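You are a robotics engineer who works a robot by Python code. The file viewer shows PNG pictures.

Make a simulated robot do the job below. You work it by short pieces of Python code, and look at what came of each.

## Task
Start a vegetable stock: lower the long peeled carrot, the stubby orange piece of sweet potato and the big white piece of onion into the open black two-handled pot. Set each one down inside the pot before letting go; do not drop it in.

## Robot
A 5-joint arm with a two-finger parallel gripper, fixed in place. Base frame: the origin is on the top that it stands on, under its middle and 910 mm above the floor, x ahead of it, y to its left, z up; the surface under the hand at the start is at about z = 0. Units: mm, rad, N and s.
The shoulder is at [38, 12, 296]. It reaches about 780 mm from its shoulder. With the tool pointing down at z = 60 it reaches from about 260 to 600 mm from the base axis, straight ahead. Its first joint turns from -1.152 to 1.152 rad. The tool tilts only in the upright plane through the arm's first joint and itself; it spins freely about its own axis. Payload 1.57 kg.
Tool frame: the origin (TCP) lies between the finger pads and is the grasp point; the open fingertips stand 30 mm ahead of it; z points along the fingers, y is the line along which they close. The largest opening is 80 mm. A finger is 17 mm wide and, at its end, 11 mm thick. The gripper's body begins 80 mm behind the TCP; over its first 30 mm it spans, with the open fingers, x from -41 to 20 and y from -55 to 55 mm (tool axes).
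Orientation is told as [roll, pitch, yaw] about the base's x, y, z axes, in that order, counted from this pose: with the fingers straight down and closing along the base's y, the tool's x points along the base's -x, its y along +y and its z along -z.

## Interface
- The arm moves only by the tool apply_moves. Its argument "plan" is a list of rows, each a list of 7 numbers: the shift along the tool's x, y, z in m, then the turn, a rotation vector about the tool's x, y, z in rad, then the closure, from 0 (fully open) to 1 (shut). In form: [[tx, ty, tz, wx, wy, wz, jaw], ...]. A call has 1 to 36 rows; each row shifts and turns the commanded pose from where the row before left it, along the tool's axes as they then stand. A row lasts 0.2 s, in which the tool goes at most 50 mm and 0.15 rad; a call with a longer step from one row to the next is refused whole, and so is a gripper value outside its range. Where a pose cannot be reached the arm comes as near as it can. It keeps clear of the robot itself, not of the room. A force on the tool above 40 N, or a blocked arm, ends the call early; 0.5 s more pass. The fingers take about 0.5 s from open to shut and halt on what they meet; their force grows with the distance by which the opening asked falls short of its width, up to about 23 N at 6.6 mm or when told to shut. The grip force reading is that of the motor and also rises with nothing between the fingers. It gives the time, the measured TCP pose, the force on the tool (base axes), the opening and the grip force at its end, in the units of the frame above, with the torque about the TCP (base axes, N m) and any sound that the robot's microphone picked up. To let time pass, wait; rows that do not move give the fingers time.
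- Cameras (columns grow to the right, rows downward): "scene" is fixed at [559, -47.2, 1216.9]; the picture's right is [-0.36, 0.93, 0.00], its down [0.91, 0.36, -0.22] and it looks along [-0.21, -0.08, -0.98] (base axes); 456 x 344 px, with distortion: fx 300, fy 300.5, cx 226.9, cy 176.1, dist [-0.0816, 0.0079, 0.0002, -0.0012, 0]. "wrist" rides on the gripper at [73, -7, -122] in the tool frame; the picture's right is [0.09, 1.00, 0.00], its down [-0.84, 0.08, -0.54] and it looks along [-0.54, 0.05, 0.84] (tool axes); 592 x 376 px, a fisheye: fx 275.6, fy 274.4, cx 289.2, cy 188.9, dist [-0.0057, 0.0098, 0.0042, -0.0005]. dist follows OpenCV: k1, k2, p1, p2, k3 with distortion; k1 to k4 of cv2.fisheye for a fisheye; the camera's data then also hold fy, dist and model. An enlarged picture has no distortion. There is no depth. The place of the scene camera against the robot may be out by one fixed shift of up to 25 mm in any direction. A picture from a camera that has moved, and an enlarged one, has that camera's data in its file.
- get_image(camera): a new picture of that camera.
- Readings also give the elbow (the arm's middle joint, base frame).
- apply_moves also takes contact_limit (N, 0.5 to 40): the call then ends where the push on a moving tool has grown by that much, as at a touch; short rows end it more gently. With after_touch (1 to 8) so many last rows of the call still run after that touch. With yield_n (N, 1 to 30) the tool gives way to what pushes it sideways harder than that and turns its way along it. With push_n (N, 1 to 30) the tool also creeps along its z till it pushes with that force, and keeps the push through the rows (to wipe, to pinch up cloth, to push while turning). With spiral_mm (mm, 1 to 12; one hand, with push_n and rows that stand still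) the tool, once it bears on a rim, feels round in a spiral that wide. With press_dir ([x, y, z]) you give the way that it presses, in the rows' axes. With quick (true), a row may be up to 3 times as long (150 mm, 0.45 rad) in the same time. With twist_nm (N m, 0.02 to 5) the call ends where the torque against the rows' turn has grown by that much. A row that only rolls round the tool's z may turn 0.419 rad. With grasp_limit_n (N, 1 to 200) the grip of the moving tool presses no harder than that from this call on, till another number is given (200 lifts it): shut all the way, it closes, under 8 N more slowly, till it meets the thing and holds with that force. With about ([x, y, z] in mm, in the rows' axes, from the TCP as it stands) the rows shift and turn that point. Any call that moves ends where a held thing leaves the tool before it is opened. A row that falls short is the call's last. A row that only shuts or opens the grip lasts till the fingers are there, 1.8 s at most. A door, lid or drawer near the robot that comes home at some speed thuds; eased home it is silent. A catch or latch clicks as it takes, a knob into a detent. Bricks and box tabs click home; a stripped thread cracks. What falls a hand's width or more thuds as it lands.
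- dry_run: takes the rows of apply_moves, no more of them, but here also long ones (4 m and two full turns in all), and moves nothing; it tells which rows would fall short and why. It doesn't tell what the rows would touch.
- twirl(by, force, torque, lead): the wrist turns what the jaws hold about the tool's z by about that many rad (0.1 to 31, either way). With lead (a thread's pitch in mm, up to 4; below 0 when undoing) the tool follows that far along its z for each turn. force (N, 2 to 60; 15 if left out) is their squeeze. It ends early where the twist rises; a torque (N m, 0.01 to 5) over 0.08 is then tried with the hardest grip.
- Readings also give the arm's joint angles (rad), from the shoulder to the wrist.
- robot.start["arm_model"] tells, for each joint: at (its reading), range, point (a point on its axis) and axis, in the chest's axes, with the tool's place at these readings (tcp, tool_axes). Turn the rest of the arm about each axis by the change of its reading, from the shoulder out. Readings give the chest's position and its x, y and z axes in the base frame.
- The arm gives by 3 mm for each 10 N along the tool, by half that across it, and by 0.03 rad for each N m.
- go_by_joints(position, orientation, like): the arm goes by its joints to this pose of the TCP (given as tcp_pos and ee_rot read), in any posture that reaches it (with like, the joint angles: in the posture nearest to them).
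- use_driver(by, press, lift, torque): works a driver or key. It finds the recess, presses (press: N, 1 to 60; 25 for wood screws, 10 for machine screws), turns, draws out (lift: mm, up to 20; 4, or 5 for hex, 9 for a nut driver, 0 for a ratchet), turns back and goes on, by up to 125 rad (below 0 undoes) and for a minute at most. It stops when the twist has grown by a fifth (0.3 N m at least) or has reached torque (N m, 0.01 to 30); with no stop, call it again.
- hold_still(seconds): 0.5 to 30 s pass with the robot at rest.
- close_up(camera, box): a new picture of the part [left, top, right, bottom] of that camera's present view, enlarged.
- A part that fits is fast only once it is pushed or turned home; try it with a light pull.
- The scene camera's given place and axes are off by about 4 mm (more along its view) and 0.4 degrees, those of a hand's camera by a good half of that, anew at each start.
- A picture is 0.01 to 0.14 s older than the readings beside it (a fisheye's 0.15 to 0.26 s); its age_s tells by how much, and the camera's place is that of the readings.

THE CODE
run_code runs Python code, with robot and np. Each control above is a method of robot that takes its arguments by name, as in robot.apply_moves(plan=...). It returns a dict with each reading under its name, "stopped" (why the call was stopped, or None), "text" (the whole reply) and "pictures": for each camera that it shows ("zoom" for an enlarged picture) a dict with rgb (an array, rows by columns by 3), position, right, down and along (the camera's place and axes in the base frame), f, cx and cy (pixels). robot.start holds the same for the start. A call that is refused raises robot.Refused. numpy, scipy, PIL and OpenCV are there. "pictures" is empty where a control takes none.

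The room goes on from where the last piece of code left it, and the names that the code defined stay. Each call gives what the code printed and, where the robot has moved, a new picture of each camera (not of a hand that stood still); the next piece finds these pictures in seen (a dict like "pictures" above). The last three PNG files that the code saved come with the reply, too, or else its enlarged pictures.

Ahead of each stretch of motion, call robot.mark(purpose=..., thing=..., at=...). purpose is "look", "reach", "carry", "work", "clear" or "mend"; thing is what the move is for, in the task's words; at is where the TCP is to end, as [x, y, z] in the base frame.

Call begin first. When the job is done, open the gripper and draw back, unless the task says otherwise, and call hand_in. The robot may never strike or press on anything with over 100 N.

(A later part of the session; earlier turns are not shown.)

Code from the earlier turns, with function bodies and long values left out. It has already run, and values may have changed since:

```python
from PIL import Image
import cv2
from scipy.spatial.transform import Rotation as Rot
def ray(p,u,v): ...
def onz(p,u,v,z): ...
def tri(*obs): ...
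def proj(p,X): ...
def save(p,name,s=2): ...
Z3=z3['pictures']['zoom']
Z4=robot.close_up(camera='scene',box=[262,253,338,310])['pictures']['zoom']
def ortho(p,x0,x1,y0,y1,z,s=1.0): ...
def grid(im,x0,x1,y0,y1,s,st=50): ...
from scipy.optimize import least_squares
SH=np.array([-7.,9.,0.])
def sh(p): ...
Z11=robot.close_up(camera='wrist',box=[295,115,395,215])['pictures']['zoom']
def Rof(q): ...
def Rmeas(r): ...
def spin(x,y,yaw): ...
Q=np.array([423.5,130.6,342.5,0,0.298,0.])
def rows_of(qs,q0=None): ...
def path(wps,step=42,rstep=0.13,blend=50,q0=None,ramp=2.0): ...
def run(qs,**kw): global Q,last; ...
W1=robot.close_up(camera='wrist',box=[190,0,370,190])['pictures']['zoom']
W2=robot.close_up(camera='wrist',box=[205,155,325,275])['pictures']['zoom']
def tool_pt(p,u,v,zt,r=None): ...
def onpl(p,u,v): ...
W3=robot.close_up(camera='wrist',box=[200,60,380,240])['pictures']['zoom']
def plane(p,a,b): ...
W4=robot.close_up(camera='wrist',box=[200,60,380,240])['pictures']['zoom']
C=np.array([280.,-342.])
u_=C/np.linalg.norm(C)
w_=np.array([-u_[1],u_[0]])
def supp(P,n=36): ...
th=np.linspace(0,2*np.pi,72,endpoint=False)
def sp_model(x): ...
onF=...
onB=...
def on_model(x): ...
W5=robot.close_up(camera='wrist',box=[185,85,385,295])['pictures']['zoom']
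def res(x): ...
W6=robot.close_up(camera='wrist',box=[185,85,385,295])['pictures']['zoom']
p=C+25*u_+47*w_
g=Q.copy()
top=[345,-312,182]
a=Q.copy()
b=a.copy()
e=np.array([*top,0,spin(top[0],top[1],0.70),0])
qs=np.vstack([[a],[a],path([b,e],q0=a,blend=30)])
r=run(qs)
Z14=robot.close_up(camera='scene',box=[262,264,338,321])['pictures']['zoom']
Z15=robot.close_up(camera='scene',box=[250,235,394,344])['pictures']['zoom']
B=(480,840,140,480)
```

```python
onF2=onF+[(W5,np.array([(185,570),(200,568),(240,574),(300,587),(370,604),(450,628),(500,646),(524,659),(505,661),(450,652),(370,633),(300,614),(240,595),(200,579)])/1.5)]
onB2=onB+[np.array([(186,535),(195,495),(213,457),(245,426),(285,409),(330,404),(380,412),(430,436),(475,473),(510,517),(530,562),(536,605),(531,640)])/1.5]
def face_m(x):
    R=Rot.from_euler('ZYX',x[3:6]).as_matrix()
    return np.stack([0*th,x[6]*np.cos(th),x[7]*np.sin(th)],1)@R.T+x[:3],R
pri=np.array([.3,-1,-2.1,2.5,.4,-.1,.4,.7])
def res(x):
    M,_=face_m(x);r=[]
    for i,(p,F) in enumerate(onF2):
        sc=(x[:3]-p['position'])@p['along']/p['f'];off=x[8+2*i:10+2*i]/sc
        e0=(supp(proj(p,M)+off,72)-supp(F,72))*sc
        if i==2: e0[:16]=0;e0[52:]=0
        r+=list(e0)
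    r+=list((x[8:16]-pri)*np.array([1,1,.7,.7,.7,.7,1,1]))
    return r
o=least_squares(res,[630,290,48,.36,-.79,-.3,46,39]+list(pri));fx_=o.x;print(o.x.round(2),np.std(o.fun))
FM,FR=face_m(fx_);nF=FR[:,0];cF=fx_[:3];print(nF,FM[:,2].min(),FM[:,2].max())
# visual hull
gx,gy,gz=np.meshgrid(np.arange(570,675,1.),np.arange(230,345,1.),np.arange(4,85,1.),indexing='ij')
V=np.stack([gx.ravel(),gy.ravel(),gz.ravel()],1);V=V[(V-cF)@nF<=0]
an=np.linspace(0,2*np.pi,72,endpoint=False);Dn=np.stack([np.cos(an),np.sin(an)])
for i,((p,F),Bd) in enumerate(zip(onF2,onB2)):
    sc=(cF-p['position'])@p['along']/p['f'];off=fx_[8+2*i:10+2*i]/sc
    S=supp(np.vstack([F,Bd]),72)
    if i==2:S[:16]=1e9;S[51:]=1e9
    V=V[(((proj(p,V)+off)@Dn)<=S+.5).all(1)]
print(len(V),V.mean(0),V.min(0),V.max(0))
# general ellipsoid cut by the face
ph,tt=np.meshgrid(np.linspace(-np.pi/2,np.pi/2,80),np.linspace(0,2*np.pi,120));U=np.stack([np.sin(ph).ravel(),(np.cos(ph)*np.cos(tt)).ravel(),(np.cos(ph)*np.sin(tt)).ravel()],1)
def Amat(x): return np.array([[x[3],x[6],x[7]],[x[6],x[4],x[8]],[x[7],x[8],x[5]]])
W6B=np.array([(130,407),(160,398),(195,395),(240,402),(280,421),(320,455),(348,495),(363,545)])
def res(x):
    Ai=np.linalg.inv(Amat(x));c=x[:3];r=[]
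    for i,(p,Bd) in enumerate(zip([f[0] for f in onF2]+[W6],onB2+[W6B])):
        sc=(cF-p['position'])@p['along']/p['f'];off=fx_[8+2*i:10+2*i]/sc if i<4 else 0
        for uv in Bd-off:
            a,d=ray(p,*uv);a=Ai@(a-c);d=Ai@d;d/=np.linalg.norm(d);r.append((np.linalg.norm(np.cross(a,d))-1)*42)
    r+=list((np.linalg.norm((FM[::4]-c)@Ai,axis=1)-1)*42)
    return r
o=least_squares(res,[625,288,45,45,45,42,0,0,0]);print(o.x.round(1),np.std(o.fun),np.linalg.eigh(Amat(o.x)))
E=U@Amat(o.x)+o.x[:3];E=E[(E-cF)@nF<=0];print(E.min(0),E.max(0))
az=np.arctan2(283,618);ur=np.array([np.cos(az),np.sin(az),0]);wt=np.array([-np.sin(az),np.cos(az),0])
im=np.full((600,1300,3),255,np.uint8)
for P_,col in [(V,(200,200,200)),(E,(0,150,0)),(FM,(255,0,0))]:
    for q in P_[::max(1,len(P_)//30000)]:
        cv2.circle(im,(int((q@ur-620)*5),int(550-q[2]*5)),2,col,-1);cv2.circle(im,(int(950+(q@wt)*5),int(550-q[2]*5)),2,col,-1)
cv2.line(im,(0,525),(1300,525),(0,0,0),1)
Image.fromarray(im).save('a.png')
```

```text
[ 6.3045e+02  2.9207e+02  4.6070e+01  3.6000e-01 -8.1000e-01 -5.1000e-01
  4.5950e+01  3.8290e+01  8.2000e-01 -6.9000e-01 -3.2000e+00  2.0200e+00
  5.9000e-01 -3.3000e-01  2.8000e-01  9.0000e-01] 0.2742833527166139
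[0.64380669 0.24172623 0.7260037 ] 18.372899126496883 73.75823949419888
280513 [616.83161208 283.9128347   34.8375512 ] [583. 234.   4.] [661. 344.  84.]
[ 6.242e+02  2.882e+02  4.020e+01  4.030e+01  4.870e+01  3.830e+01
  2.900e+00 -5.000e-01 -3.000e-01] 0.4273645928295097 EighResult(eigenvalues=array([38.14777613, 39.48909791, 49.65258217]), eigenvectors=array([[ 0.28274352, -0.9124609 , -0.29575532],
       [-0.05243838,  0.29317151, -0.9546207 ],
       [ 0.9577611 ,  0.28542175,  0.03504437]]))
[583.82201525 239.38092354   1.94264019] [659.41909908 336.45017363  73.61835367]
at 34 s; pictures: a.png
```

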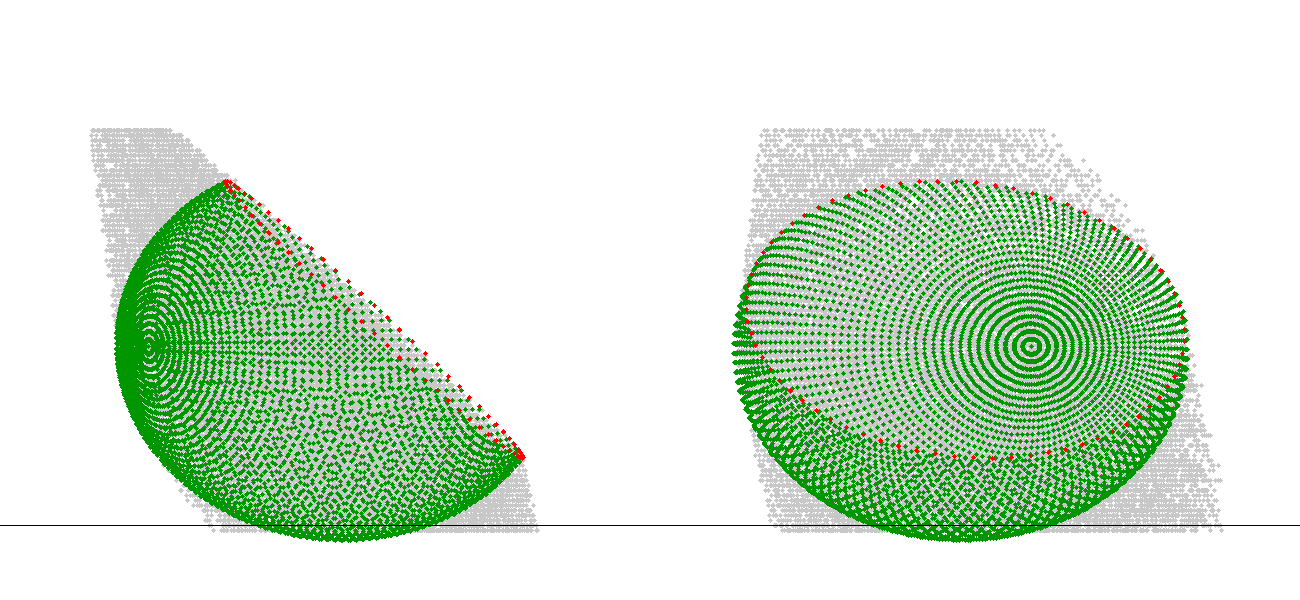

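```python
ex=o.x.copy();dv=np.array([-3.6,-1.7,5.5])
E2=E+dv;cF2=cF+dv;ce=ex[:3]+dv
G=np.stack([gx.ravel(),gy.ravel(),gz.ravel()],1);G=G[(np.linalg.norm((G-ex[:3])@np.linalg.inv(Amat(ex)),axis=1)<1)&((G-cF)@nF<0)];com=G.mean(0)+dv;print('vol',len(G)/1000,'com',com)
for t in [.5,.55,.6,.65,.7]:
  for s in [1.57,1.62,1.67]:
    R=Rof([600,270,50,t,s,0]);b=R[:,1]*np.sign(R[:,1]@nF)
    pc=E2[(E2@b).argmin()]
    d=(pc[2]-(8.5+2.5)*b[2]-9.5-1)/np.cos(t)
    tip=pc+d*R[:,2];w=((cF2-tip)@nF)/(b@nF)
    tcp=tip+b*w/2-30*R[:,2]
    print(t,s,'n in tool',(nF@R).round(2),'pc',pc.round(1),'d',round(d,1),'w',round(w,1),'tcp',tcp.round(1),'com',((com-tcp)@R).round(1))
```

```text
vol 209.086 com [613.80325034 281.9670461   39.30712721]
0.5 1.57 n in tool [-0.04  0.95 -0.31] pc [588.  261.3  30.5] d 16.8 w 55.2 tcp [604.3 268.7  55.3] com [ 8.2  4.7 20.8]
0.5 1.62 n in tool [ 0.    0.95 -0.31] pc [587.2 264.5  29.6] d 15.8 w 55.3 tcp [603.6 270.4  55.3] com [ 6.6  4.3 20.8]
0.5 1.67 n in tool [ 0.05  0.95 -0.31] pc [586.4 266.6  29.7] d 16.0 w 55.3 tcp [603.4 271.2  55.3] com [ 5.9  3.9 20.6]
0.55 1.57 n in tool [-0.04  0.96 -0.26] pc [589.1 262.6  27.8] d 13.6 w 53.7 tcp [602.2 268.5  55.8] com [ 7.5  5.1 22.5]
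0.55 1.62 n in tool [ 0.    0.97 -0.26] pc [588.2 264.7  27.9] d 13.6 w 53.7 tcp [601.8 269.4  55.8] com [ 6.8  4.8 22.5]
0.55 1.67 n in tool [ 0.05  0.96 -0.26] pc [587.4 266.9  28. ] d 13.9 w 53.7 tcp [601.6 270.3  55.8] com [ 6.1  4.4 22.4]
0.6 1.57 n in tool [-0.04  0.98 -0.21] pc [590.3 263.   26.1] d 11.4 w 52.3 tcp [600.3 267.6  56.2] com [ 7.6  5.5 24.2]
0.6 1.62 n in tool [ 0.    0.98 -0.21] pc [589.3 265.2  26.1] d 11.4 w 52.3 tcp [599.9 268.6  56.2] com [ 6.8  5.1 24.2]
0.6 1.67 n in tool [ 0.05  0.98 -0.21] pc [588.4 267.3  26.3] d 11.7 w 52.4 tcp [599.7 269.5  56.2] com [ 6.   4.8 24.1]
0.65 1.57 n in tool [-0.04  0.99 -0.16] pc [590.3 264.4  25.2] d 10.1 w 51.3 tcp [598.  267.9  56.6] com [ 6.4  5.7 26. ]
0.65 1.62 n in tool [ 0.    0.99 -0.16] pc [589.4 266.6  25.3] d 10.3 w 51.3 tcp [597.6 268.9  56.5] com [ 5.6  5.3 25.9]
0.65 1.67 n in tool [ 0.05  0.99 -0.16] pc [589.5 268.   24.6] d 9.4 w 51.3 tcp [597.7 268.9  56.5] com [ 5.8  5.  25.8]
0.7 1.57 n in tool [-0.04  0.99 -0.11] pc [591.5 265.2  23.5] d 7.7 w 50.5 tcp [596.  267.2  56.8] com [ 6.2  5.8 27.7]
0.7 1.62 n in tool [ 0.01  0.99 -0.11] pc [590.5 267.3  23.7] d 7.9 w 50.4 tcp [595.7 268.3  56.7] com [ 5.3  5.5 27.6]
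0.7 1.67 n in tool [ 0.05  0.99 -0.11] pc [590.6 268.9  23. ] d 7.1 w 50.5 tcp [595.7 268.4  56.7] com [ 5.5  5.2 27.5]
at 34 s; pictures: none, as the robot has not moved
```

```python
T,S=0.62,1.62
gp=np.array([597.8,271.7,56.3]);R=Rof([*gp,T,S,0]);gp=gp+2*R[:,1];j=1-63/80
pre=gp-62*R[:,2];pre2=gp-135*R[:,2]
robot.mark(purpose='reach',thing='big white piece of onion',at=[float(v) for v in gp.round()])
qs=path([[*pre2,T-0.03,S-0.1,j],[*pre,T,S,j]],blend=70,ramp=2.5)
print(pre,pre2,len(qs));print(qs.round(2))
print(robot.dry_run(plan=rows_of(np.vstack([qs,[[*gp,T,S,j]]])))['text'])
r=run(qs);r7=last
W7=robot.close_up(camera='wrist',box=[190,10,390,220])['pictures']['zoom']
im=cv2.resize(np.array(W7['rgb']).astype(np.uint8),None,fx=1.5,fy=1.5,interpolation=cv2.INTER_CUBIC)
Image.fromarray(im).save('a.png')
cv2.polylines(im,[cv2.convexHull((proj(W7,E2)*1.5).astype(np.int32))],True,(255,0,0),1)
cv2.polylines(im,[(proj(W7,FM+dv)*1.5).astype(np.int32)],True,(0,0,255),1)
Image.fromarray(im).save('b.png')
```

```text
[566.52501935 257.37747559 107.92112823] [527.91064568 239.82724921 167.33425557] 20
[[ 3.4737e+02 -3.0484e+02  1.8181e+02  1.0000e-02 -1.4000e+00  0.0000e+00]
 [ 3.5460e+02 -2.8304e+02  1.8123e+02  3.0000e-02 -1.2800e+00  1.0000e-02]
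 [ 3.6697e+02 -2.4572e+02  1.8024e+02  7.0000e-02 -1.0800e+00  3.0000e-02]
 [ 3.7948e+02 -2.0797e+02  1.7924e+02  1.1000e-01 -8.8000e-01  4.0000e-02]
 [ 3.9200e+02 -1.7022e+02  1.7823e+02  1.5000e-01 -6.8000e-01  5.0000e-02]
 [ 4.0451e+02 -1.3247e+02  1.7723e+02  1.9000e-01 -4.7000e-01  7.0000e-02]
 [ 4.1702e+02 -9.4720e+01  1.7623e+02  2.3000e-01 -2.7000e-01  8.0000e-02]
 [ 4.2951e+02 -5.7040e+01  1.7522e+02  2.7000e-01 -7.0000e-02  1.0000e-01]
 [ 4.4166e+02 -2.0380e+01  1.7425e+02  3.1000e-01  1.3000e-01  1.1000e-01]
 [ 4.5337e+02  1.4940e+01  1.7331e+02  3.5000e-01  3.2000e-01  1.3000e-01]
 [ 4.6463e+02  4.8910e+01  1.7241e+02  3.9000e-01  5.0000e-01  1.4000e-01]
 [ 4.7547e+02  8.1620e+01  1.7154e+02  4.2000e-01  6.7000e-01  1.5000e-01]
 [ 4.8593e+02  1.1318e+02  1.7070e+02  4.5000e-01  8.4000e-01  1.6000e-01]
 [ 4.9606e+02  1.4374e+02  1.6989e+02  4.9000e-01  1.0100e+00  1.8000e-01]
 [ 5.0590e+02  1.7343e+02  1.6910e+02  5.2000e-01  1.1600e+00  1.9000e-01]
 [ 5.1639e+02  2.0216e+02  1.6661e+02  5.5000e-01  1.3200e+00  2.0000e-01]
 [ 5.2967e+02  2.2966e+02  1.5839e+02  5.8000e-01  1.4700e+00  2.1000e-01]
 [ 5.4969e+02  2.4973e+02  1.3382e+02  6.1000e-01  1.5800e+00  2.1000e-01]
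 [ 5.6232e+02  2.5546e+02  1.1440e+02  6.2000e-01  1.6100e+00  2.1000e-01]
 [ 5.6653e+02  2.5738e+02  1.0792e+02  6.2000e-01  1.6200e+00  2.1000e-01]]
every row is in reach
20 rows; cmd [5.66525e+02 2.57377e+02 1.07921e+02 6.20000e-01 1.62000e+00 2.13000e-01]
clock: 38.5
tcp_pos: [567.1, 258.9, 108.5]
ee_rot: [0.622, 0.03, -1.186]
ft_force: [0.9, -0.9, 0.1]
moment: [-0.01, 0.01, -0.01]
width: 62.9
grasp_force: 0.2
joint angles: [-0.429, 0.829, 0.0, 1.415, 0.0, 0.278, 1.623]
elbow: [223.7, 101.9, 453.6]
joints allow a turn about the tool's z of: [1.396, -4.538]
chest position: [0.1, -0.9, 297.3]
chest axes: [[1.0, 0.0, 0.0], [0.0, 1.0, 0.0], [0.0, 0.0, 1.0]]
at 38 s; pictures: scene, wrist, a.png, b.png
```

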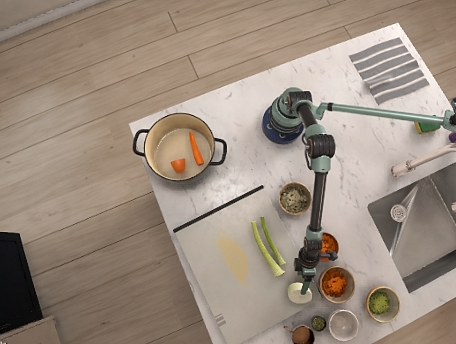

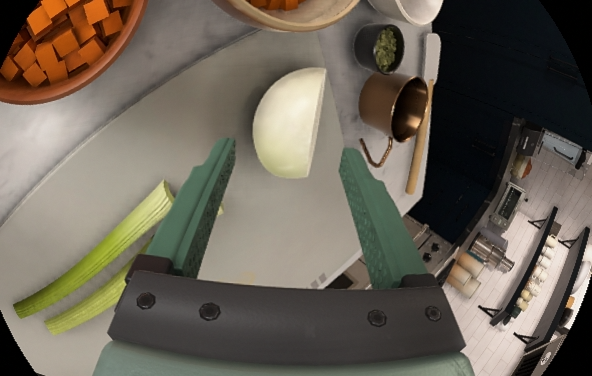

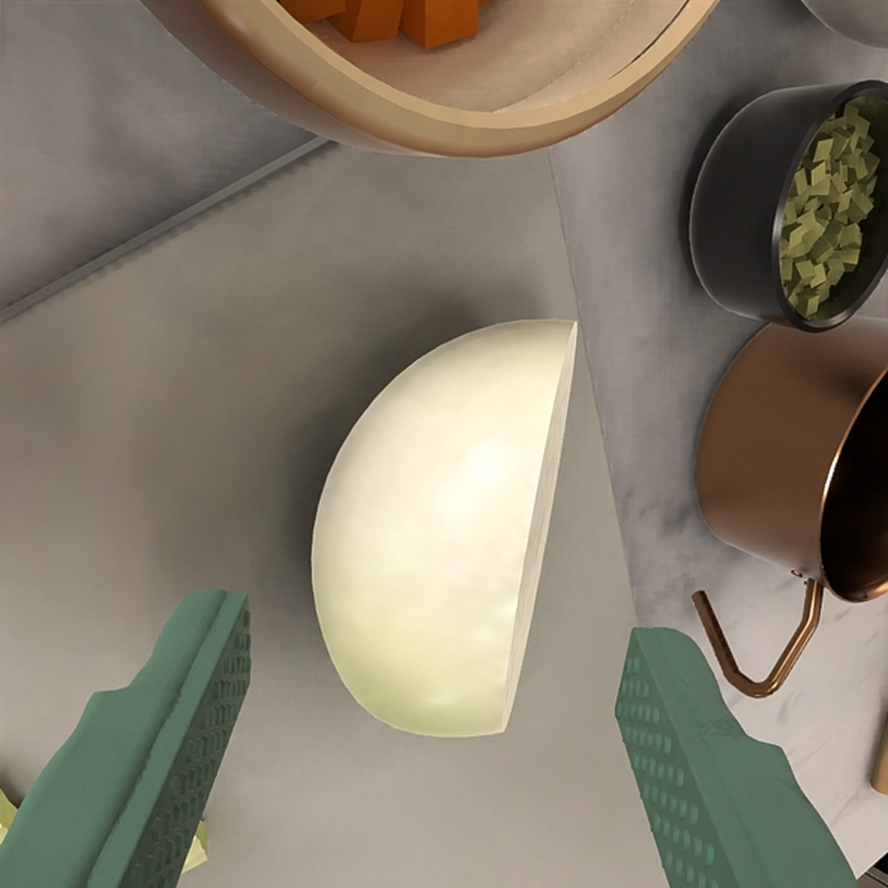

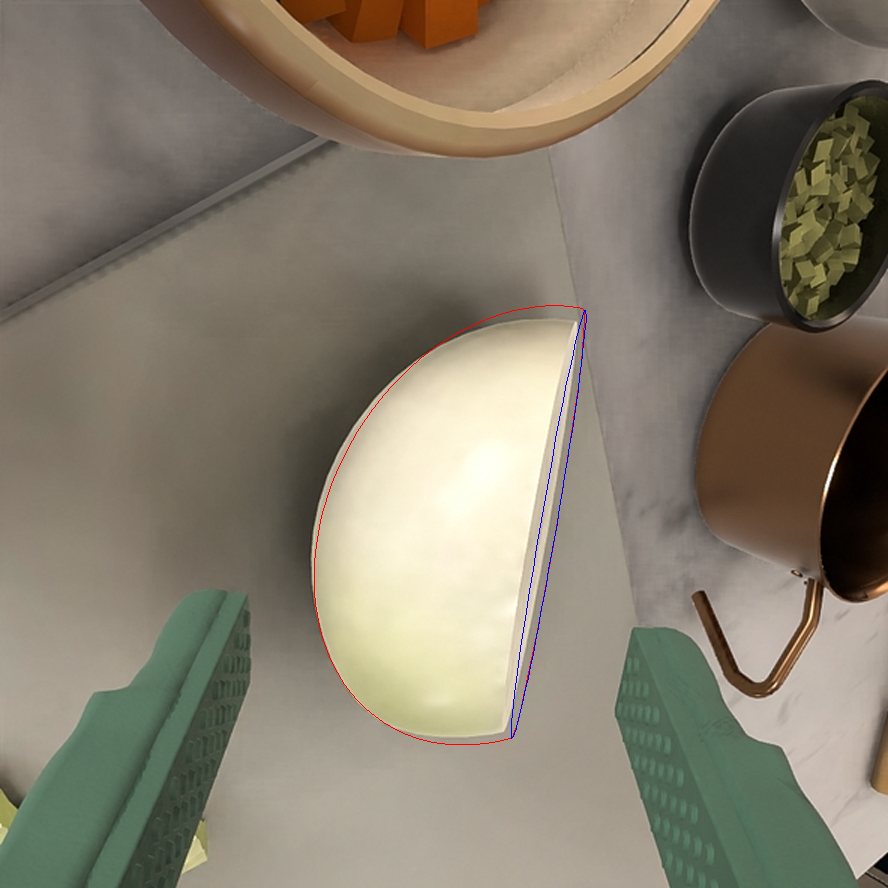

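```python
F7=np.array([(578,322),(560,370),(541,460),(522,570),(510,670),(505,732),(522,660),(545,540),(565,420)])/1.5
B7=np.array([(545,319),(500,324),(450,341),(400,372),(357,420),(326,480),(312,550),(315,615),(335,673),(365,710),(405,731),(455,738)])/1.5
views=[(f[0],f[1],b) for f,b in zip(onF2,onB2)]+[(W7,F7,B7),(W6,None,W6B)]
Rc=np.array([[.09,1,0],[-.84,.08,-.54],[-.54,.05,.84]]).T;uu,_,vv=np.linalg.svd(Rc);Rc=uu@vv
def he(p,h):
    q=dict(p);A=np.stack([p['right'],p['down'],p['along']],1);Rt=A@Rc.T
    q['position']=p['position']+Rt@h[:3];A=A@Rot.from_rotvec(h[3:6]).as_matrix();q['right'],q['down'],q['along']=A.T;return q
feat=[[(W5,327/1.5,55/1.5),(W2,435/1.5,68/1.5),(Z11,256/1.5,265/1.5),(W6,172,94),(W3,267/1.5,775/1.5),(Z4,283/2,125/2)],
[(W5,201/1.5,61/1.5),(W2,281/1.5,46/1.5),(Z11,156/1.5,337/1.5),(W6,49,95),(Z4,211/2,155/2)],
[(W5,269/1.5,183/1.5),(W2,320/1.5,186/1.5),(Z11,262/1.5,399/1.5),(Z4,270/2,225/2)]]
edge=[(W3,779/1.5,2/1.5),(W3,674/1.5,470/1.5),(W1,712/1.5,2/1.5),(W1,572/1.5,860/1.5),(Z3,131,0),(Z3,390,312),(W4,846/1.5,2/1.5),(W4,706/1.5,565/1.5),(W5,622/1.5,20/1.5),(W5,655/1.5,560/1.5),(W6,448,5),(W6,466,500),(W7,4/1.5,322/1.5),(W7,330/1.5,143/1.5)]
def res(x,show=False):
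    h=x[17:23];cam=lambda p:(dict(p,position=p['position']+x[23:26]) if p is Z4 or p['position'][2]>1000 else he(p,h))
    M,_=face_m(x[:8]);e=x[8:17];Ai=np.linalg.inv(Amat(e));r=[]
    for i,(p,F,Bd) in enumerate(views):
        p=cam(Z4 if i==1 else p);sc=(x[:3]-p['position'])@p['along']/p['f'];off=x[29+2*i:31+2*i]/sc
        if F is not None:
            e0=(supp(proj(p,M)+off)-supp(F))*sc*.5
            if i==2: e0[:8]=0;e0[26:]=0
            r+=list(e0)
        for uv in Bd-off:
            a,d=ray(p,*uv);a=Ai@(a-e[:3]);d=Ai@d;d/=np.linalg.norm(d);r.append((np.linalg.norm(np.cross(a,d))-1)*42*.7)
    r+=list((np.linalg.norm((M[::4]-e[:3])@Ai,axis=1)-1)*42*.5)
    for f in feat:
        A=np.zeros((3,3));b=np.zeros(3);rs=[]
        for p,u,v in f:
            a,d=ray(cam(p),u,v);P=np.eye(3)-np.outer(d,d);A+=P;b+=P@a;rs.append((a,P))
        X=np.linalg.solve(A,b)
        if show: print('feat',X.round(1))
        for a,P in rs: r+=list(P@(X-a))
    ed=np.array([np.cos(x[28]),np.sin(x[28]),0])
    for p,u,v in edge:
        a,d=ray(cam(p),u,v);nn=np.cross(d,ed);r.append((a-[450,x[26],x[27]])@nn/np.linalg.norm(nn))
    ft=[]
    for u,v in [(246,594),(251,686),(634,628),(615,712)]:
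        a,d=ray(he(W7,h),u/1.5,v/1.5);Rm=Rmeas(r7);a=Rm.T@(a-r7['tcp_pos']);d=Rm.T@d;ft.append(a+d*(30-a[2])/d[2])
    if show: print(np.round(ft,1))
    r+=list(np.mean(ft,0)[:2]*1.5)
    r+=list(h[:3]/2.5*.6)+list(h[3:]/.004*.6)+list(x[23:26]/20)+list(x[29:41])
    return r
o=least_squares(res,np.r_[fx_[:8],ex,np.zeros(6),SH,206,3,.83,np.zeros(12)],x_scale='jac');res(o.x,True);X=o.x
print(X[:8].round(2),X[8:17].round(1),X[17:23].round(4),X[23:29].round(2),X[29:].round(1),np.std(o.fun))
FM3,FR3=face_m(X[:8]);n3=FR3[:,0];c3=X[:3];E3=U@Amat(X[8:17])+X[8:11];E3=E3[(E3-c3)@n3<=0];print('zmin',E3[:,2].min())
Rm=Rmeas(r7);Pm=np.array(r7['tcp_pos']);Et=(E3-Pm)@Rm;print('dome',Et[Et[:,1].argmin()],'face c',(c3-Pm)@Rm,n3@Rm,'ell c',(X[8:11]-Pm)@Rm)
for y,z in [(-31.5,92),(-40,92)]: print(Pm+Rm@[0,y,z])
```

```text
feat [534.8 206.7  10.1]
feat [551.9 186.6  14.1]
feat [566.8 213.9   8.9]
[[  8.7 -34.4  30. ]
 [ -9.  -33.9  30. ]
 [  8.7  32.6  30. ]
 [ -8.   32.5  30. ]]
[ 6.2830e+02  2.9098e+02  5.0150e+01  3.6000e-01 -8.2000e-01 -4.7000e-01
  4.5110e+01  3.8090e+01] [ 6.216e+02  2.869e+02  4.340e+01  3.970e+01  4.800e+01  3.850e+01
  2.300e+00 -5.000e-01 -2.000e-01] [ 1.8297e+00  3.0687e+00 -2.3598e+00 -1.4000e-03 -7.7000e-03 -3.0000e-03] [-11.21  10.45   1.2  206.66  10.5    0.85] [ 0.5 -0.7 -0.8  0.4 -0.  -0.3  1.   0.9 -0.3  0.7  0.3  0.4] 0.36677381451115326
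zmin 4.968855966588897
dome [ -3.47076645 -29.0892212   84.32321489] face c [ 5.00244302 21.78957113 87.63172167] [ 0.00274479  0.98024234 -0.19778126] ell c [ 3.53421943 11.57673242 88.53847216]
[592.00802658 272.00103879  15.41829936]
[585.54934111 269.54564524  10.46790296]
at 38 s; pictures: none, as the robot has not moved
```

```python
R=Rof(Q);j=1-58/80
base=Q[:3]-2.8*R[:,1]-0.5*R[:,0]
r=run(path([[*(base+44*R[:,2]),T,S,j]],step=22,ramp=1.5)*[1,1,1,1,1,0]+[0,0,0,0,0,j])
if not r['stopped']:
    r=run(path([[*(base+61*R[:,2]),T,S,j]],step=3.5,ramp=1),contact_limit=3)
W8=robot.close_up(camera='wrist',box=[190,40,390,250])['pictures']['zoom'];save(W8,'a.png',1.5)
```

```text
4 rows; cmd [5.87860e+02 2.66673e+02 7.04710e+01 6.20000e-01 1.62000e+00 2.75000e-01]
clock: 39.5
tcp_pos: [587.7, 269.6, 69.6]
ee_rot: [0.62, 0.031, -1.185]
ft_force: [-0.7, 0.1, -0.1]
moment: [0.02, 0.02, 0.02]
width: 57.9
grasp_force: 0.1
joint angles: [-0.429, 1.0, 0.0, 1.246, 0.0, 0.276, 1.623]
elbow: [246.4, 111.4, 415.0]
joints allow a turn about the tool's z of: [1.396, -4.538]
chest position: [0.1, -0.9, 297.3]
chest axes: [[1.0, 0.0, 0.0], [0.0, 1.0, 0.0], [0.0, 0.0, 1.0]]
6 rows; cmd [5.96853e+02 2.70759e+02 5.66350e+01 6.20000e-01 1.62000e+00 2.75000e-01]
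clock: 41.4
tcp_pos: [594.6, 271.1, 58.6]
ee_rot: [0.619, 0.029, -1.185]
ft_force: [-1.0, -0.3, 1.0]
moment: [-0.03, 0.04, -0.01]
width: 57.9
grasp_force: 0.3
joint angles: [-0.428, 1.061, 0.0, 1.176, 0.0, 0.284, 1.623]
elbow: [251.6, 114.2, 403.6]
joints allow a turn about the tool's z of: [1.396, -4.538]
chest position: [0.1, -0.9, 297.3]
chest axes: [[1.0, 0.0, 0.0], [0.0, 1.0, 0.0], [0.0, 0.0, 1.0]]
stopped in row 6: the force on the tool changed by as much as was asked; the commanded pose now lies on the row's line, as far along as the tool got
at 41 s; pictures: scene, wrist, a.png
```

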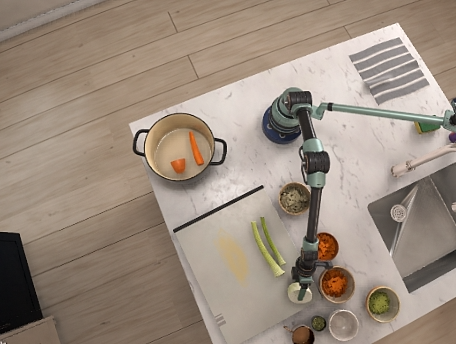

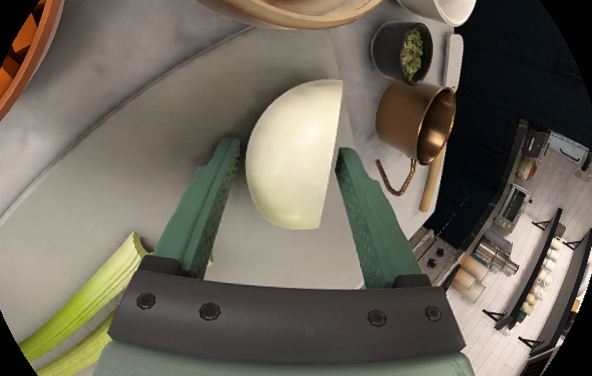

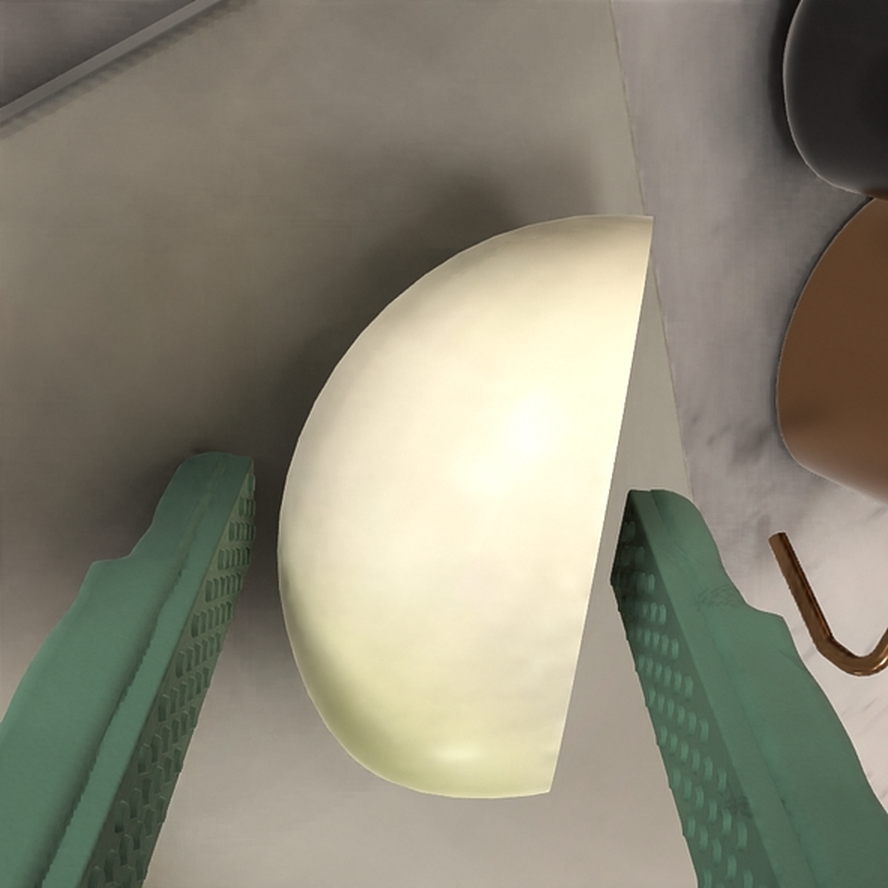

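```python
Q[:3]=[594.8,271.2,58.6];R=Rof(Q)
a=Q.copy();a[:3]+=1.5*R[:,2];a[5]=1-53/80
b=a.copy();b[5]=1
r=run([a,b,b],grasp_limit_n=20)
W9=robot.close_up(camera='wrist',box=[190,40,390,250])['pictures']['zoom'];save(W9,'a.png',1.5)
```

```text
3 rows; cmd [595.593 271.562  57.379   0.62    1.62    1.   ]
clock: 42.2
tcp_pos: [595.4, 272.6, 58.5]
ee_rot: [0.625, 0.03, -1.185]
ft_force: [0.8, 0.7, 2.5]
mean force: [0.9, 0.55, 2.37]
moment: [0.01, -0.05, 0.0]
width: 49.4
grasp_force: 17.7
joint angles: [-0.428, 1.061, 0.0, 1.178, 0.0, 0.274, 1.623]
elbow: [254.3, 115.8, 403.2]
joints allow a turn about the tool's z of: [1.396, -4.538]
chest position: [0.1, -0.9, 297.3]
chest axes: [[1.0, 0.0, 0.0], [0.0, 1.0, 0.0], [0.0, 0.0, 1.0]]
at 42 s; pictures: scene, wrist, a.png
```

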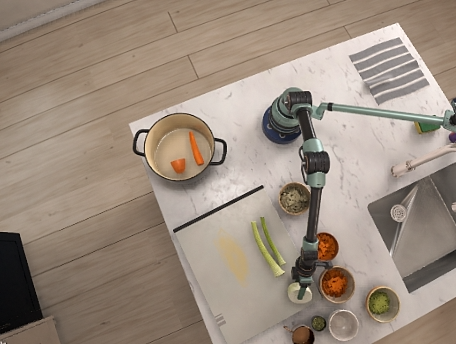

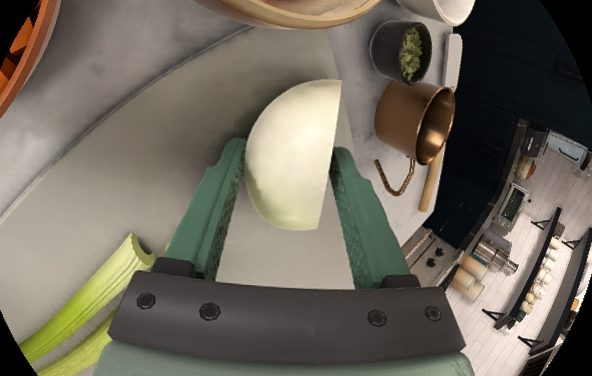

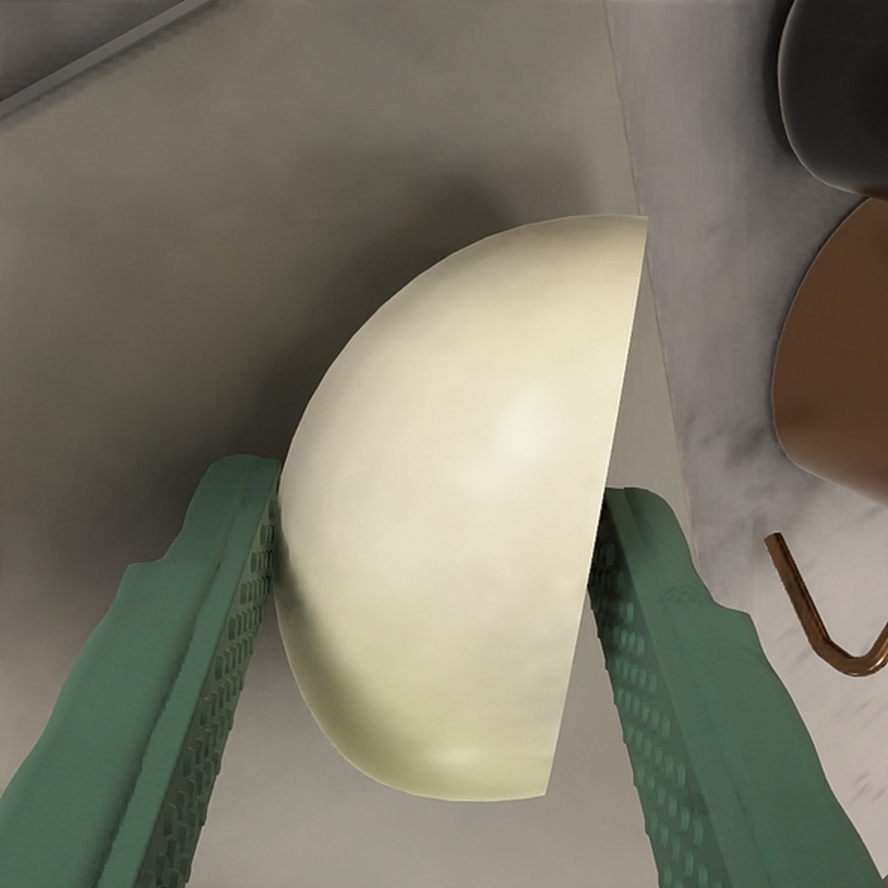

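```python
p=C+31*u_-31*w_
robot.mark(purpose='carry',thing='big white piece of onion',at=[float(p[0]),float(p[1]),54])
a=Q.copy();a[:3]+=[-3,-2,26]
r=run(path([a],step=10,ramp=1.5))
W10=robot.close_up(camera='wrist',box=[190,40,390,250])['pictures']['zoom'];save(W10,'a.png',1.5)
```

```text
5 rows; cmd [592.593 269.562  83.379   0.62    1.62    1.   ]
clock: 43.5
tcp_pos: [593.3, 268.4, 82.6]
ee_rot: [0.621, 0.03, -1.184]
ft_force: [0.3, 0.5, -1.6]
moment: [-0.01, -0.01, 0.01]
width: 49.4
grasp_force: 18.5
joint angles: [-0.426, 0.986, 0.0, 1.222, 0.0, 0.311, 1.62]
elbow: [240.0, 112.2, 416.8]
joints allow a turn about the tool's z of: [1.396, -4.538]
chest position: [0.1, -0.9, 297.3]
chest axes: [[1.0, 0.0, 0.0], [0.0, 1.0, 0.0], [0.0, 0.0, 1.0]]
at 44 s; pictures: scene, wrist, a.png
```

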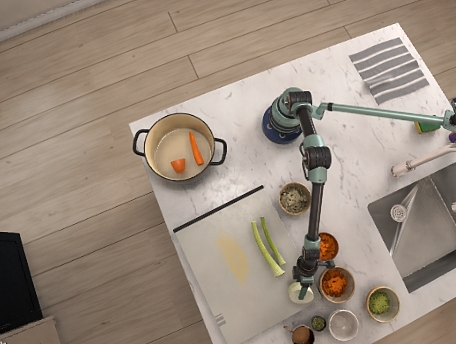

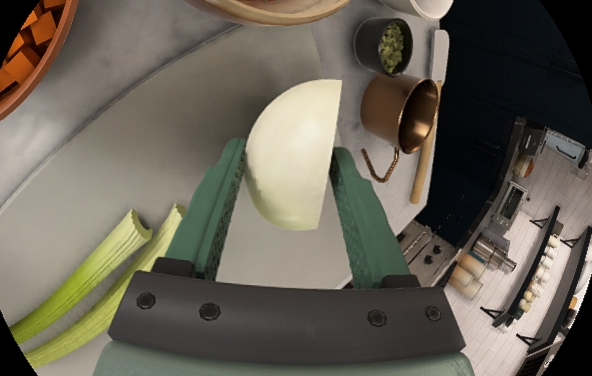

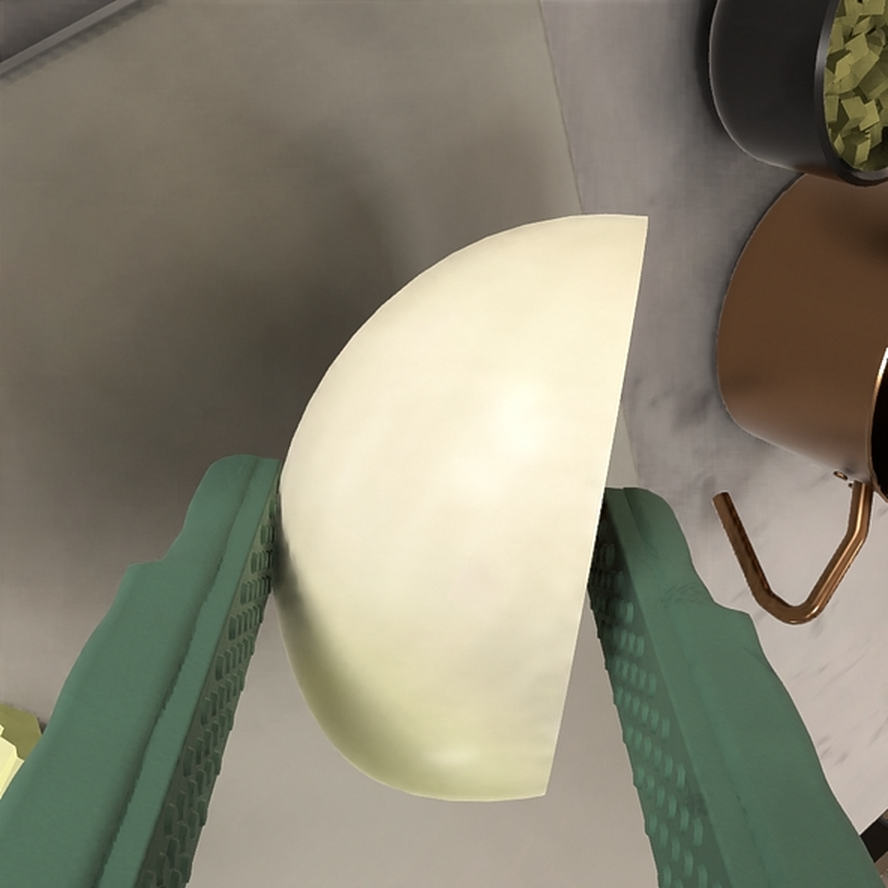

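```python
qs=path([[560,215,150,T,S,1],[420,-90,212,T,S,1],[p[0],p[1],205,T,S,1]],step=38,blend=110,ramp=3.5)
print(qs[:,:3].round())
print(robot.dry_run(plan=rows_of(np.vstack([qs,[[p[0],p[1],50,T,S,1]]])))['text'])
```

```text
[[ 591.  266.   87.]
 [ 585.  257.   99.]
 [ 576.  242.  118.]
 [ 562.  215.  138.]
 [ 546.  184.  152.]
 [ 531.  152.  162.]
 [ 516.  119.  169.]
 [ 501.   87.  176.]
 [ 486.   54.  183.]
 [ 471.   21.  189.]
 [ 456.  -12.  196.]
 [ 440.  -45.  201.]
 [ 425.  -78.  205.]
 [ 409. -111.  208.]
 [ 393. -145.  210.]
 [ 377. -178.  210.]
 [ 361. -211.  209.]
 [ 345. -244.  208.]
 [ 329. -277.  208.]
 [ 313. -310.  207.]
 [ 296. -343.  206.]
 [ 285. -367.  205.]
 [ 278. -381.  205.]
 [ 276. -386.  205.]]
every row is in reach
at 44 s; pictures: scene, wrist
```

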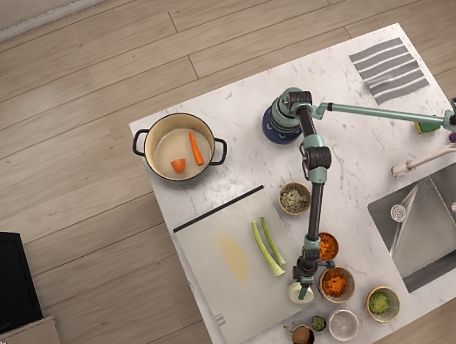

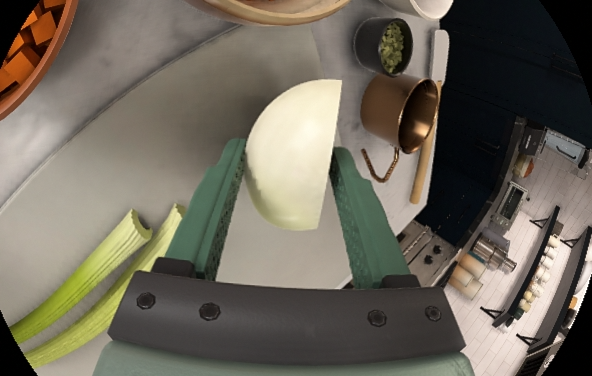

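```python
r=run(qs)
Z16=robot.close_up(camera='scene',box=[120,85,240,195])['pictures']['zoom'];save(Z16,'a.png')
Wq=he(r['pictures']['wrist'],X[17:23])
# onion as it will stand, drawn in the wrist view
Rg=Rof([595.4,272.6,58.5,T,S,1]);Et=(E3-[595.4,272.6,58.5])@Rg
Ef=Et@Rof(Q).T+[r['tcp_pos'][0],r['tcp_pos'][1],54]
print('max radius',np.linalg.norm(Ef[:,:2]-C,axis=1).max(),'tang',((Ef[:,:2]-C)@w_).max())
im=cv2.resize(np.array(Wq['rgb']).astype(np.uint8),None,fx=2,fy=2,interpolation=cv2.INTER_CUBIC)
cv2.polylines(im,[cv2.convexHull((proj(Wq,Ef)*2).astype(np.int32))],True,(255,0,0),1)
cv2.polylines(im,[(proj(Wq,np.stack([C[0]+133*np.cos(th),C[1]+133*np.sin(th),0*th+120],1))*2).astype(np.int32)],True,(0,0,255),1)
Image.fromarray(im).save('b.png')
```

```text
24 rows; cmd [ 275.652 -385.624  205.       0.62     1.62     1.   ]
clock: 48.8
tcp_pos: [275.6, -384.8, 202.9]
ee_rot: [0.62, 0.029, -2.559]
ft_force: [-1.0, 0.8, -1.6]
moment: [0.01, 0.0, 0.02]
width: 49.4
grasp_force: 17.6
joint angles: [0.948, 0.133, 0.0, 2.114, 0.0, 0.272, 1.621]
elbow: [58.7, -78.3, 549.7]
joints allow a turn about the tool's z of: [1.396, -4.538]
chest position: [0.1, -0.9, 297.3]
chest axes: [[1.0, 0.0, 0.0], [0.0, 1.0, 0.0], [0.0, 0.0, 1.0]]
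Traceback (most recent call last):
  File "code33", line 4, in <module>
    Wq=he(r['pictures']['wrist'],X[17:23])
          ~~~~~~~~~~~~~^^^^^^^^^
KeyError: 'wrist'
at 49 s; pictures: scene, wrist, a.png
```

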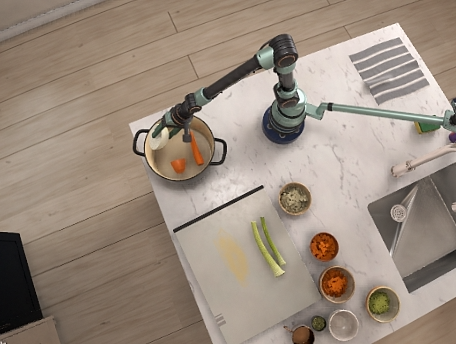

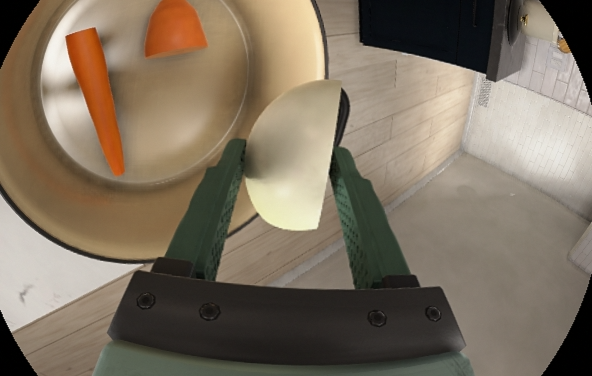

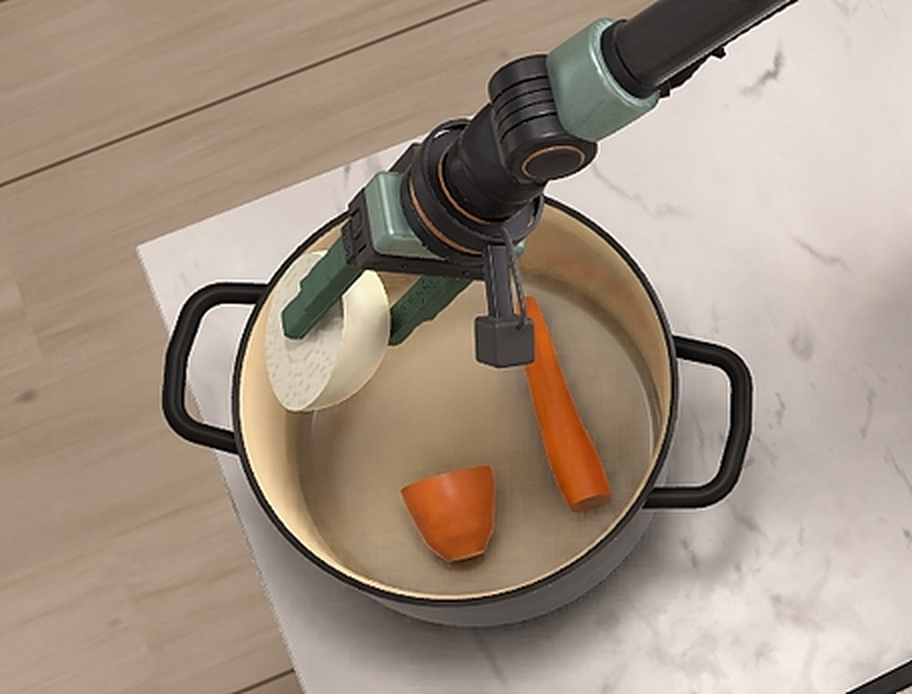

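```python
Wq=he(seen['wrist'],X[17:23])
Rg=Rof([595.4,272.6,58.5,T,S,1]);Et=(E3-[595.4,272.6,58.5])@Rg
P0=np.array([r['tcp_pos'][0],r['tcp_pos'][1],54])
Ef=Et@Rof(Q).T+P0
print('max radius',np.linalg.norm(Ef[:,:2]-C,axis=1).max(),'tang',((Ef[:,:2]-C)@w_).max())
for uv in [(145,57),(207,46)]:
    q=onz(Wq,*uv,32)[:2]-C;print('potato',q@u_,q@w_)
for c in [(-41,-55,-80),(-41,-55,-110),(-41,-55,-130),(-60,-30,-120),(20,-55,-110),(90,-25,-115),(0,-40,30),(0,-45,0)]:
    q=P0+Rof(Q)@np.array(c,float);print(c,np.linalg.norm(q[:2]-C).round(),((q[:2]-C)@u_).round(),q[2].round())
im=cv2.resize(np.array(Wq['rgb']).astype(np.uint8),None,fx=2,fy=2,interpolation=cv2.INTER_CUBIC)
cv2.polylines(im,[cv2.convexHull((proj(Wq,Ef)*2).astype(np.int32))],True,(255,0,0),1)
cv2.polylines(im,[(proj(Wq,np.stack([C[0]+133*np.cos(th),C[1]+133*np.sin(th),0*th+120],1))*2).astype(np.int32)],True,(0,0,255),1)
Image.fromarray(im).save('b.png')
```

```text
max radius 103.1748533027317 tang 14.026879165511724
potato -6.357170307306105 28.47700508953544
potato 55.6380317798305 27.49413051754043
(-41, -55, -80) 90.0 -65.0 86.0
(-41, -55, -110) 103.0 -82.0 110.0
(-41, -55, -130) 112.0 -94.0 127.0
(-60, -30, -120) 108.0 -70.0 133.0
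(20, -55, -110) 76.0 -76.0 112.0
(90, -25, -115) 81.0 -47.0 136.0
(0, -40, 30) 32.0 15.0 6.0
(0, -45, 0) 27.0 -6.0 28.0
at 49 s; pictures: b.png
```

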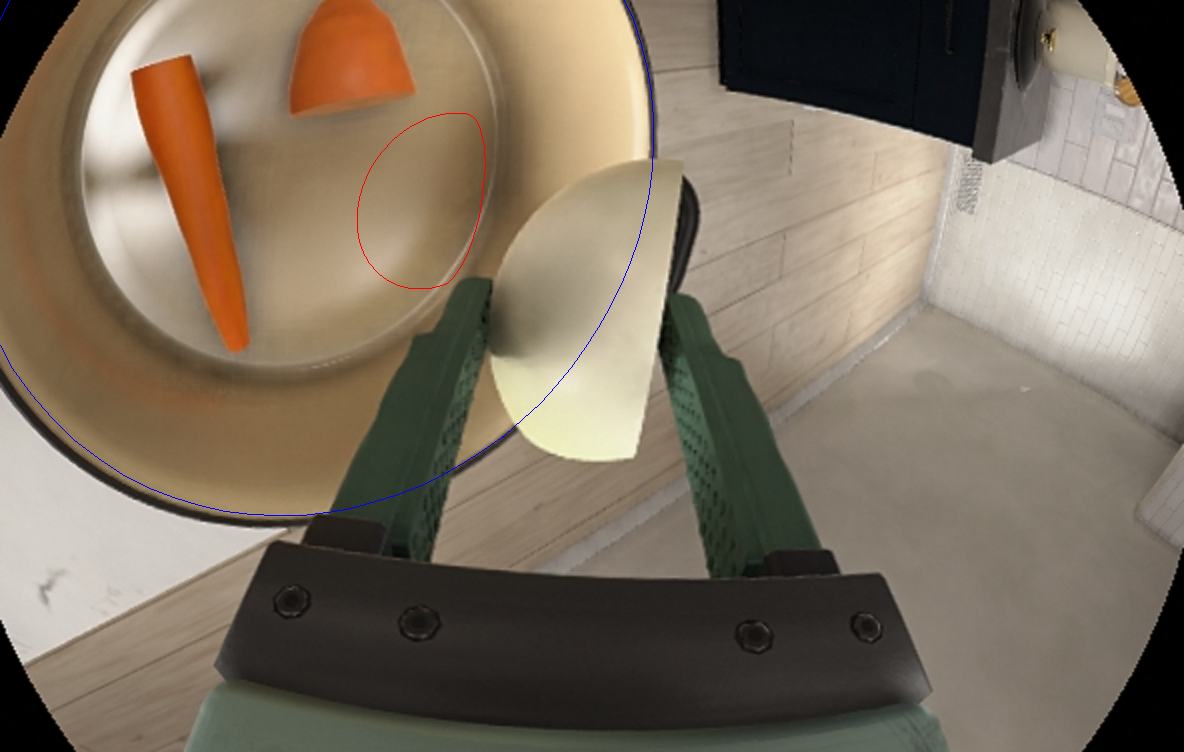

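```python
g=Q.copy();g[2]=70
r=run(path([g],step=30,ramp=2.5))
if not r['stopped']:
    g[2]=46
    r=run(path([g],step=2.5,ramp=1),contact_limit=3.5)
```

```text
8 rows; cmd [ 275.652 -385.624   70.       0.62     1.62     1.   ]
clock: 50.7
tcp_pos: [278.6, -384.5, 69.9]
ee_rot: [0.621, 0.03, -2.558]
ft_force: [-0.9, -0.2, -1.6]
moment: [0.04, 0.02, -0.01]
width: 49.4
grasp_force: 18.4
joint angles: [0.944, 0.543, 0.0, 2.138, 0.0, -0.162, 1.623]
elbow: [110.7, -157.4, 503.4]
joints allow a turn about the tool's z of: [1.396, -4.538]
chest position: [0.1, -0.9, 297.3]
chest axes: [[1.0, 0.0, 0.0], [0.0, 1.0, 0.0], [0.0, 0.0, 1.0]]
11 rows; cmd [ 275.652 -385.624   46.       0.62     1.62     1.   ]
clock: 53.0
tcp_pos: [276.3, -384.6, 53.1]
ee_rot: [0.624, 0.029, -2.56]
ft_force: [-0.4, -0.4, 0.3]
moment: [0.02, -0.02, -0.04]
width: 49.4
grasp_force: 17.7
joint angles: [0.949, 0.602, 0.0, 2.126, 0.0, -0.209, 1.62]
elbow: [121.9, -167.8, 494.4]
joints allow a turn about the tool's z of: [1.396, -4.538]
chest position: [0.1, -0.9, 297.3]
chest axes: [[1.0, 0.0, 0.0], [0.0, 1.0, 0.0], [0.0, 0.0, 1.0]]
stopped in row 9: the force on the tool changed by as much as was asked; the commanded pose now lies on the row's line, as far along as the tool got
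at 53 s; pictures: scene, wrist
```

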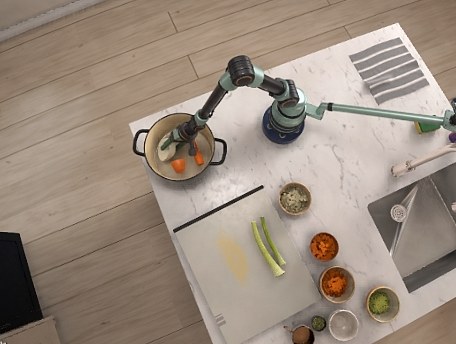

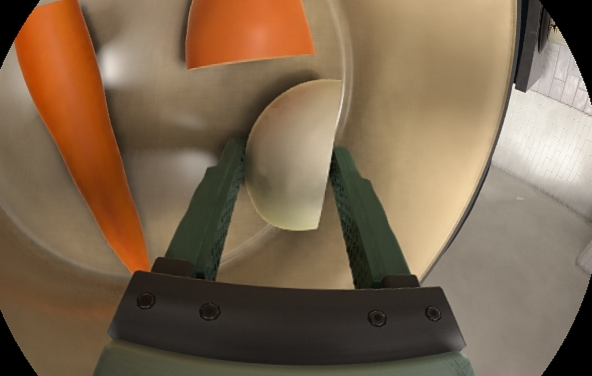

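```python
Q[:3]=[276.2,-384.9,53.1];R=Rof(Q)
a=Q.copy();a[5]=1-56/80
b=a.copy();b[:3]-=48*R[:,2];b[5]=1-62/80
c=b.copy();c[2]=170;c[5]=0
e=c.copy();e[2]=235;e[:2]=[300,-275]
robot.mark(purpose='clear',thing='big white piece of onion',at=[float(v) for v in e[:3]])
qs=np.vstack([[a],[a],path([b,c,e],q0=a,blend=22,step=28,ramp=3)])
qs[:,5]=np.where(qs[:,2]<85,a[5],qs[:,5])
print(qs.round(2));print(robot.dry_run(plan=rows_of(qs))['text'])
r=run(qs)
Z17=robot.close_up(camera='scene',box=[120,85,240,195])['pictures']['zoom'];save(Z17,'a.png')
Z18=robot.close_up(camera='scene',box=[160,170,390,344])['pictures']['zoom'];save(Z18,'b.png')
```

```text
[[ 2.7620e+02 -3.8490e+02  5.3100e+01  6.2000e-01  1.6200e+00  3.0000e-01]
 [ 2.7620e+02 -3.8490e+02  5.3100e+01  6.2000e-01  1.6200e+00  3.0000e-01]
 [ 2.7471e+02 -3.8283e+02  5.6670e+01  6.2000e-01  1.6200e+00  3.0000e-01]
 [ 2.7025e+02 -3.7661e+02  6.7390e+01  6.2000e-01  1.6200e+00  3.0000e-01]
 [ 2.6345e+02 -3.6713e+02  8.5920e+01  6.2000e-01  1.6200e+00  2.3000e-01]
 [ 2.5997e+02 -3.6228e+02  1.1139e+02  6.2000e-01  1.6200e+00  1.7000e-01]
 [ 2.5994e+02 -3.6224e+02  1.3772e+02  6.2000e-01  1.6200e+00  9.0000e-02]
 [ 2.6110e+02 -3.5971e+02  1.6372e+02  6.2000e-01  1.6200e+00  2.0000e-02]
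 [ 2.6815e+02 -3.4435e+02  1.8333e+02  6.2000e-01  1.6200e+00  0.0000e+00]
 [ 2.7725e+02 -3.2454e+02  1.9809e+02  6.2000e-01  1.6200e+00  0.0000e+00]
 [ 2.8635e+02 -3.0472e+02  2.1285e+02  6.2000e-01  1.6200e+00  0.0000e+00]
 [ 2.9393e+02 -2.8821e+02  2.2516e+02  6.2000e-01  1.6200e+00  0.0000e+00]
 [ 2.9848e+02 -2.7830e+02  2.3254e+02  6.2000e-01  1.6200e+00  0.0000e+00]
 [ 3.0000e+02 -2.7500e+02  2.3500e+02  6.2000e-01  1.6200e+00  0.0000e+00]]
every row is in reach
14 rows; cmd [ 300.   -275.    235.      0.62    1.62    0.  ]
clock: 56.7
tcp_pos: [299.4, -275.8, 234.6]
ee_rot: [0.621, 0.029, -2.355]
ft_force: [0.1, 0.2, 0.2]
moment: [0.01, 0.03, 0.0]
width: 78.4
grasp_force: 0.1
joint angles: [0.744, -0.187, 0.0, 2.33, 0.0, 0.379, 1.62]
elbow: [13.0, -9.1, 554.5]
joints allow a turn about the tool's z of: [1.396, -4.538]
chest position: [0.1, -0.9, 297.3]
chest axes: [[1.0, 0.0, 0.0], [0.0, 1.0, 0.0], [0.0, 0.0, 1.0]]
at 57 s; pictures: scene, wrist, a.png, b.png
```

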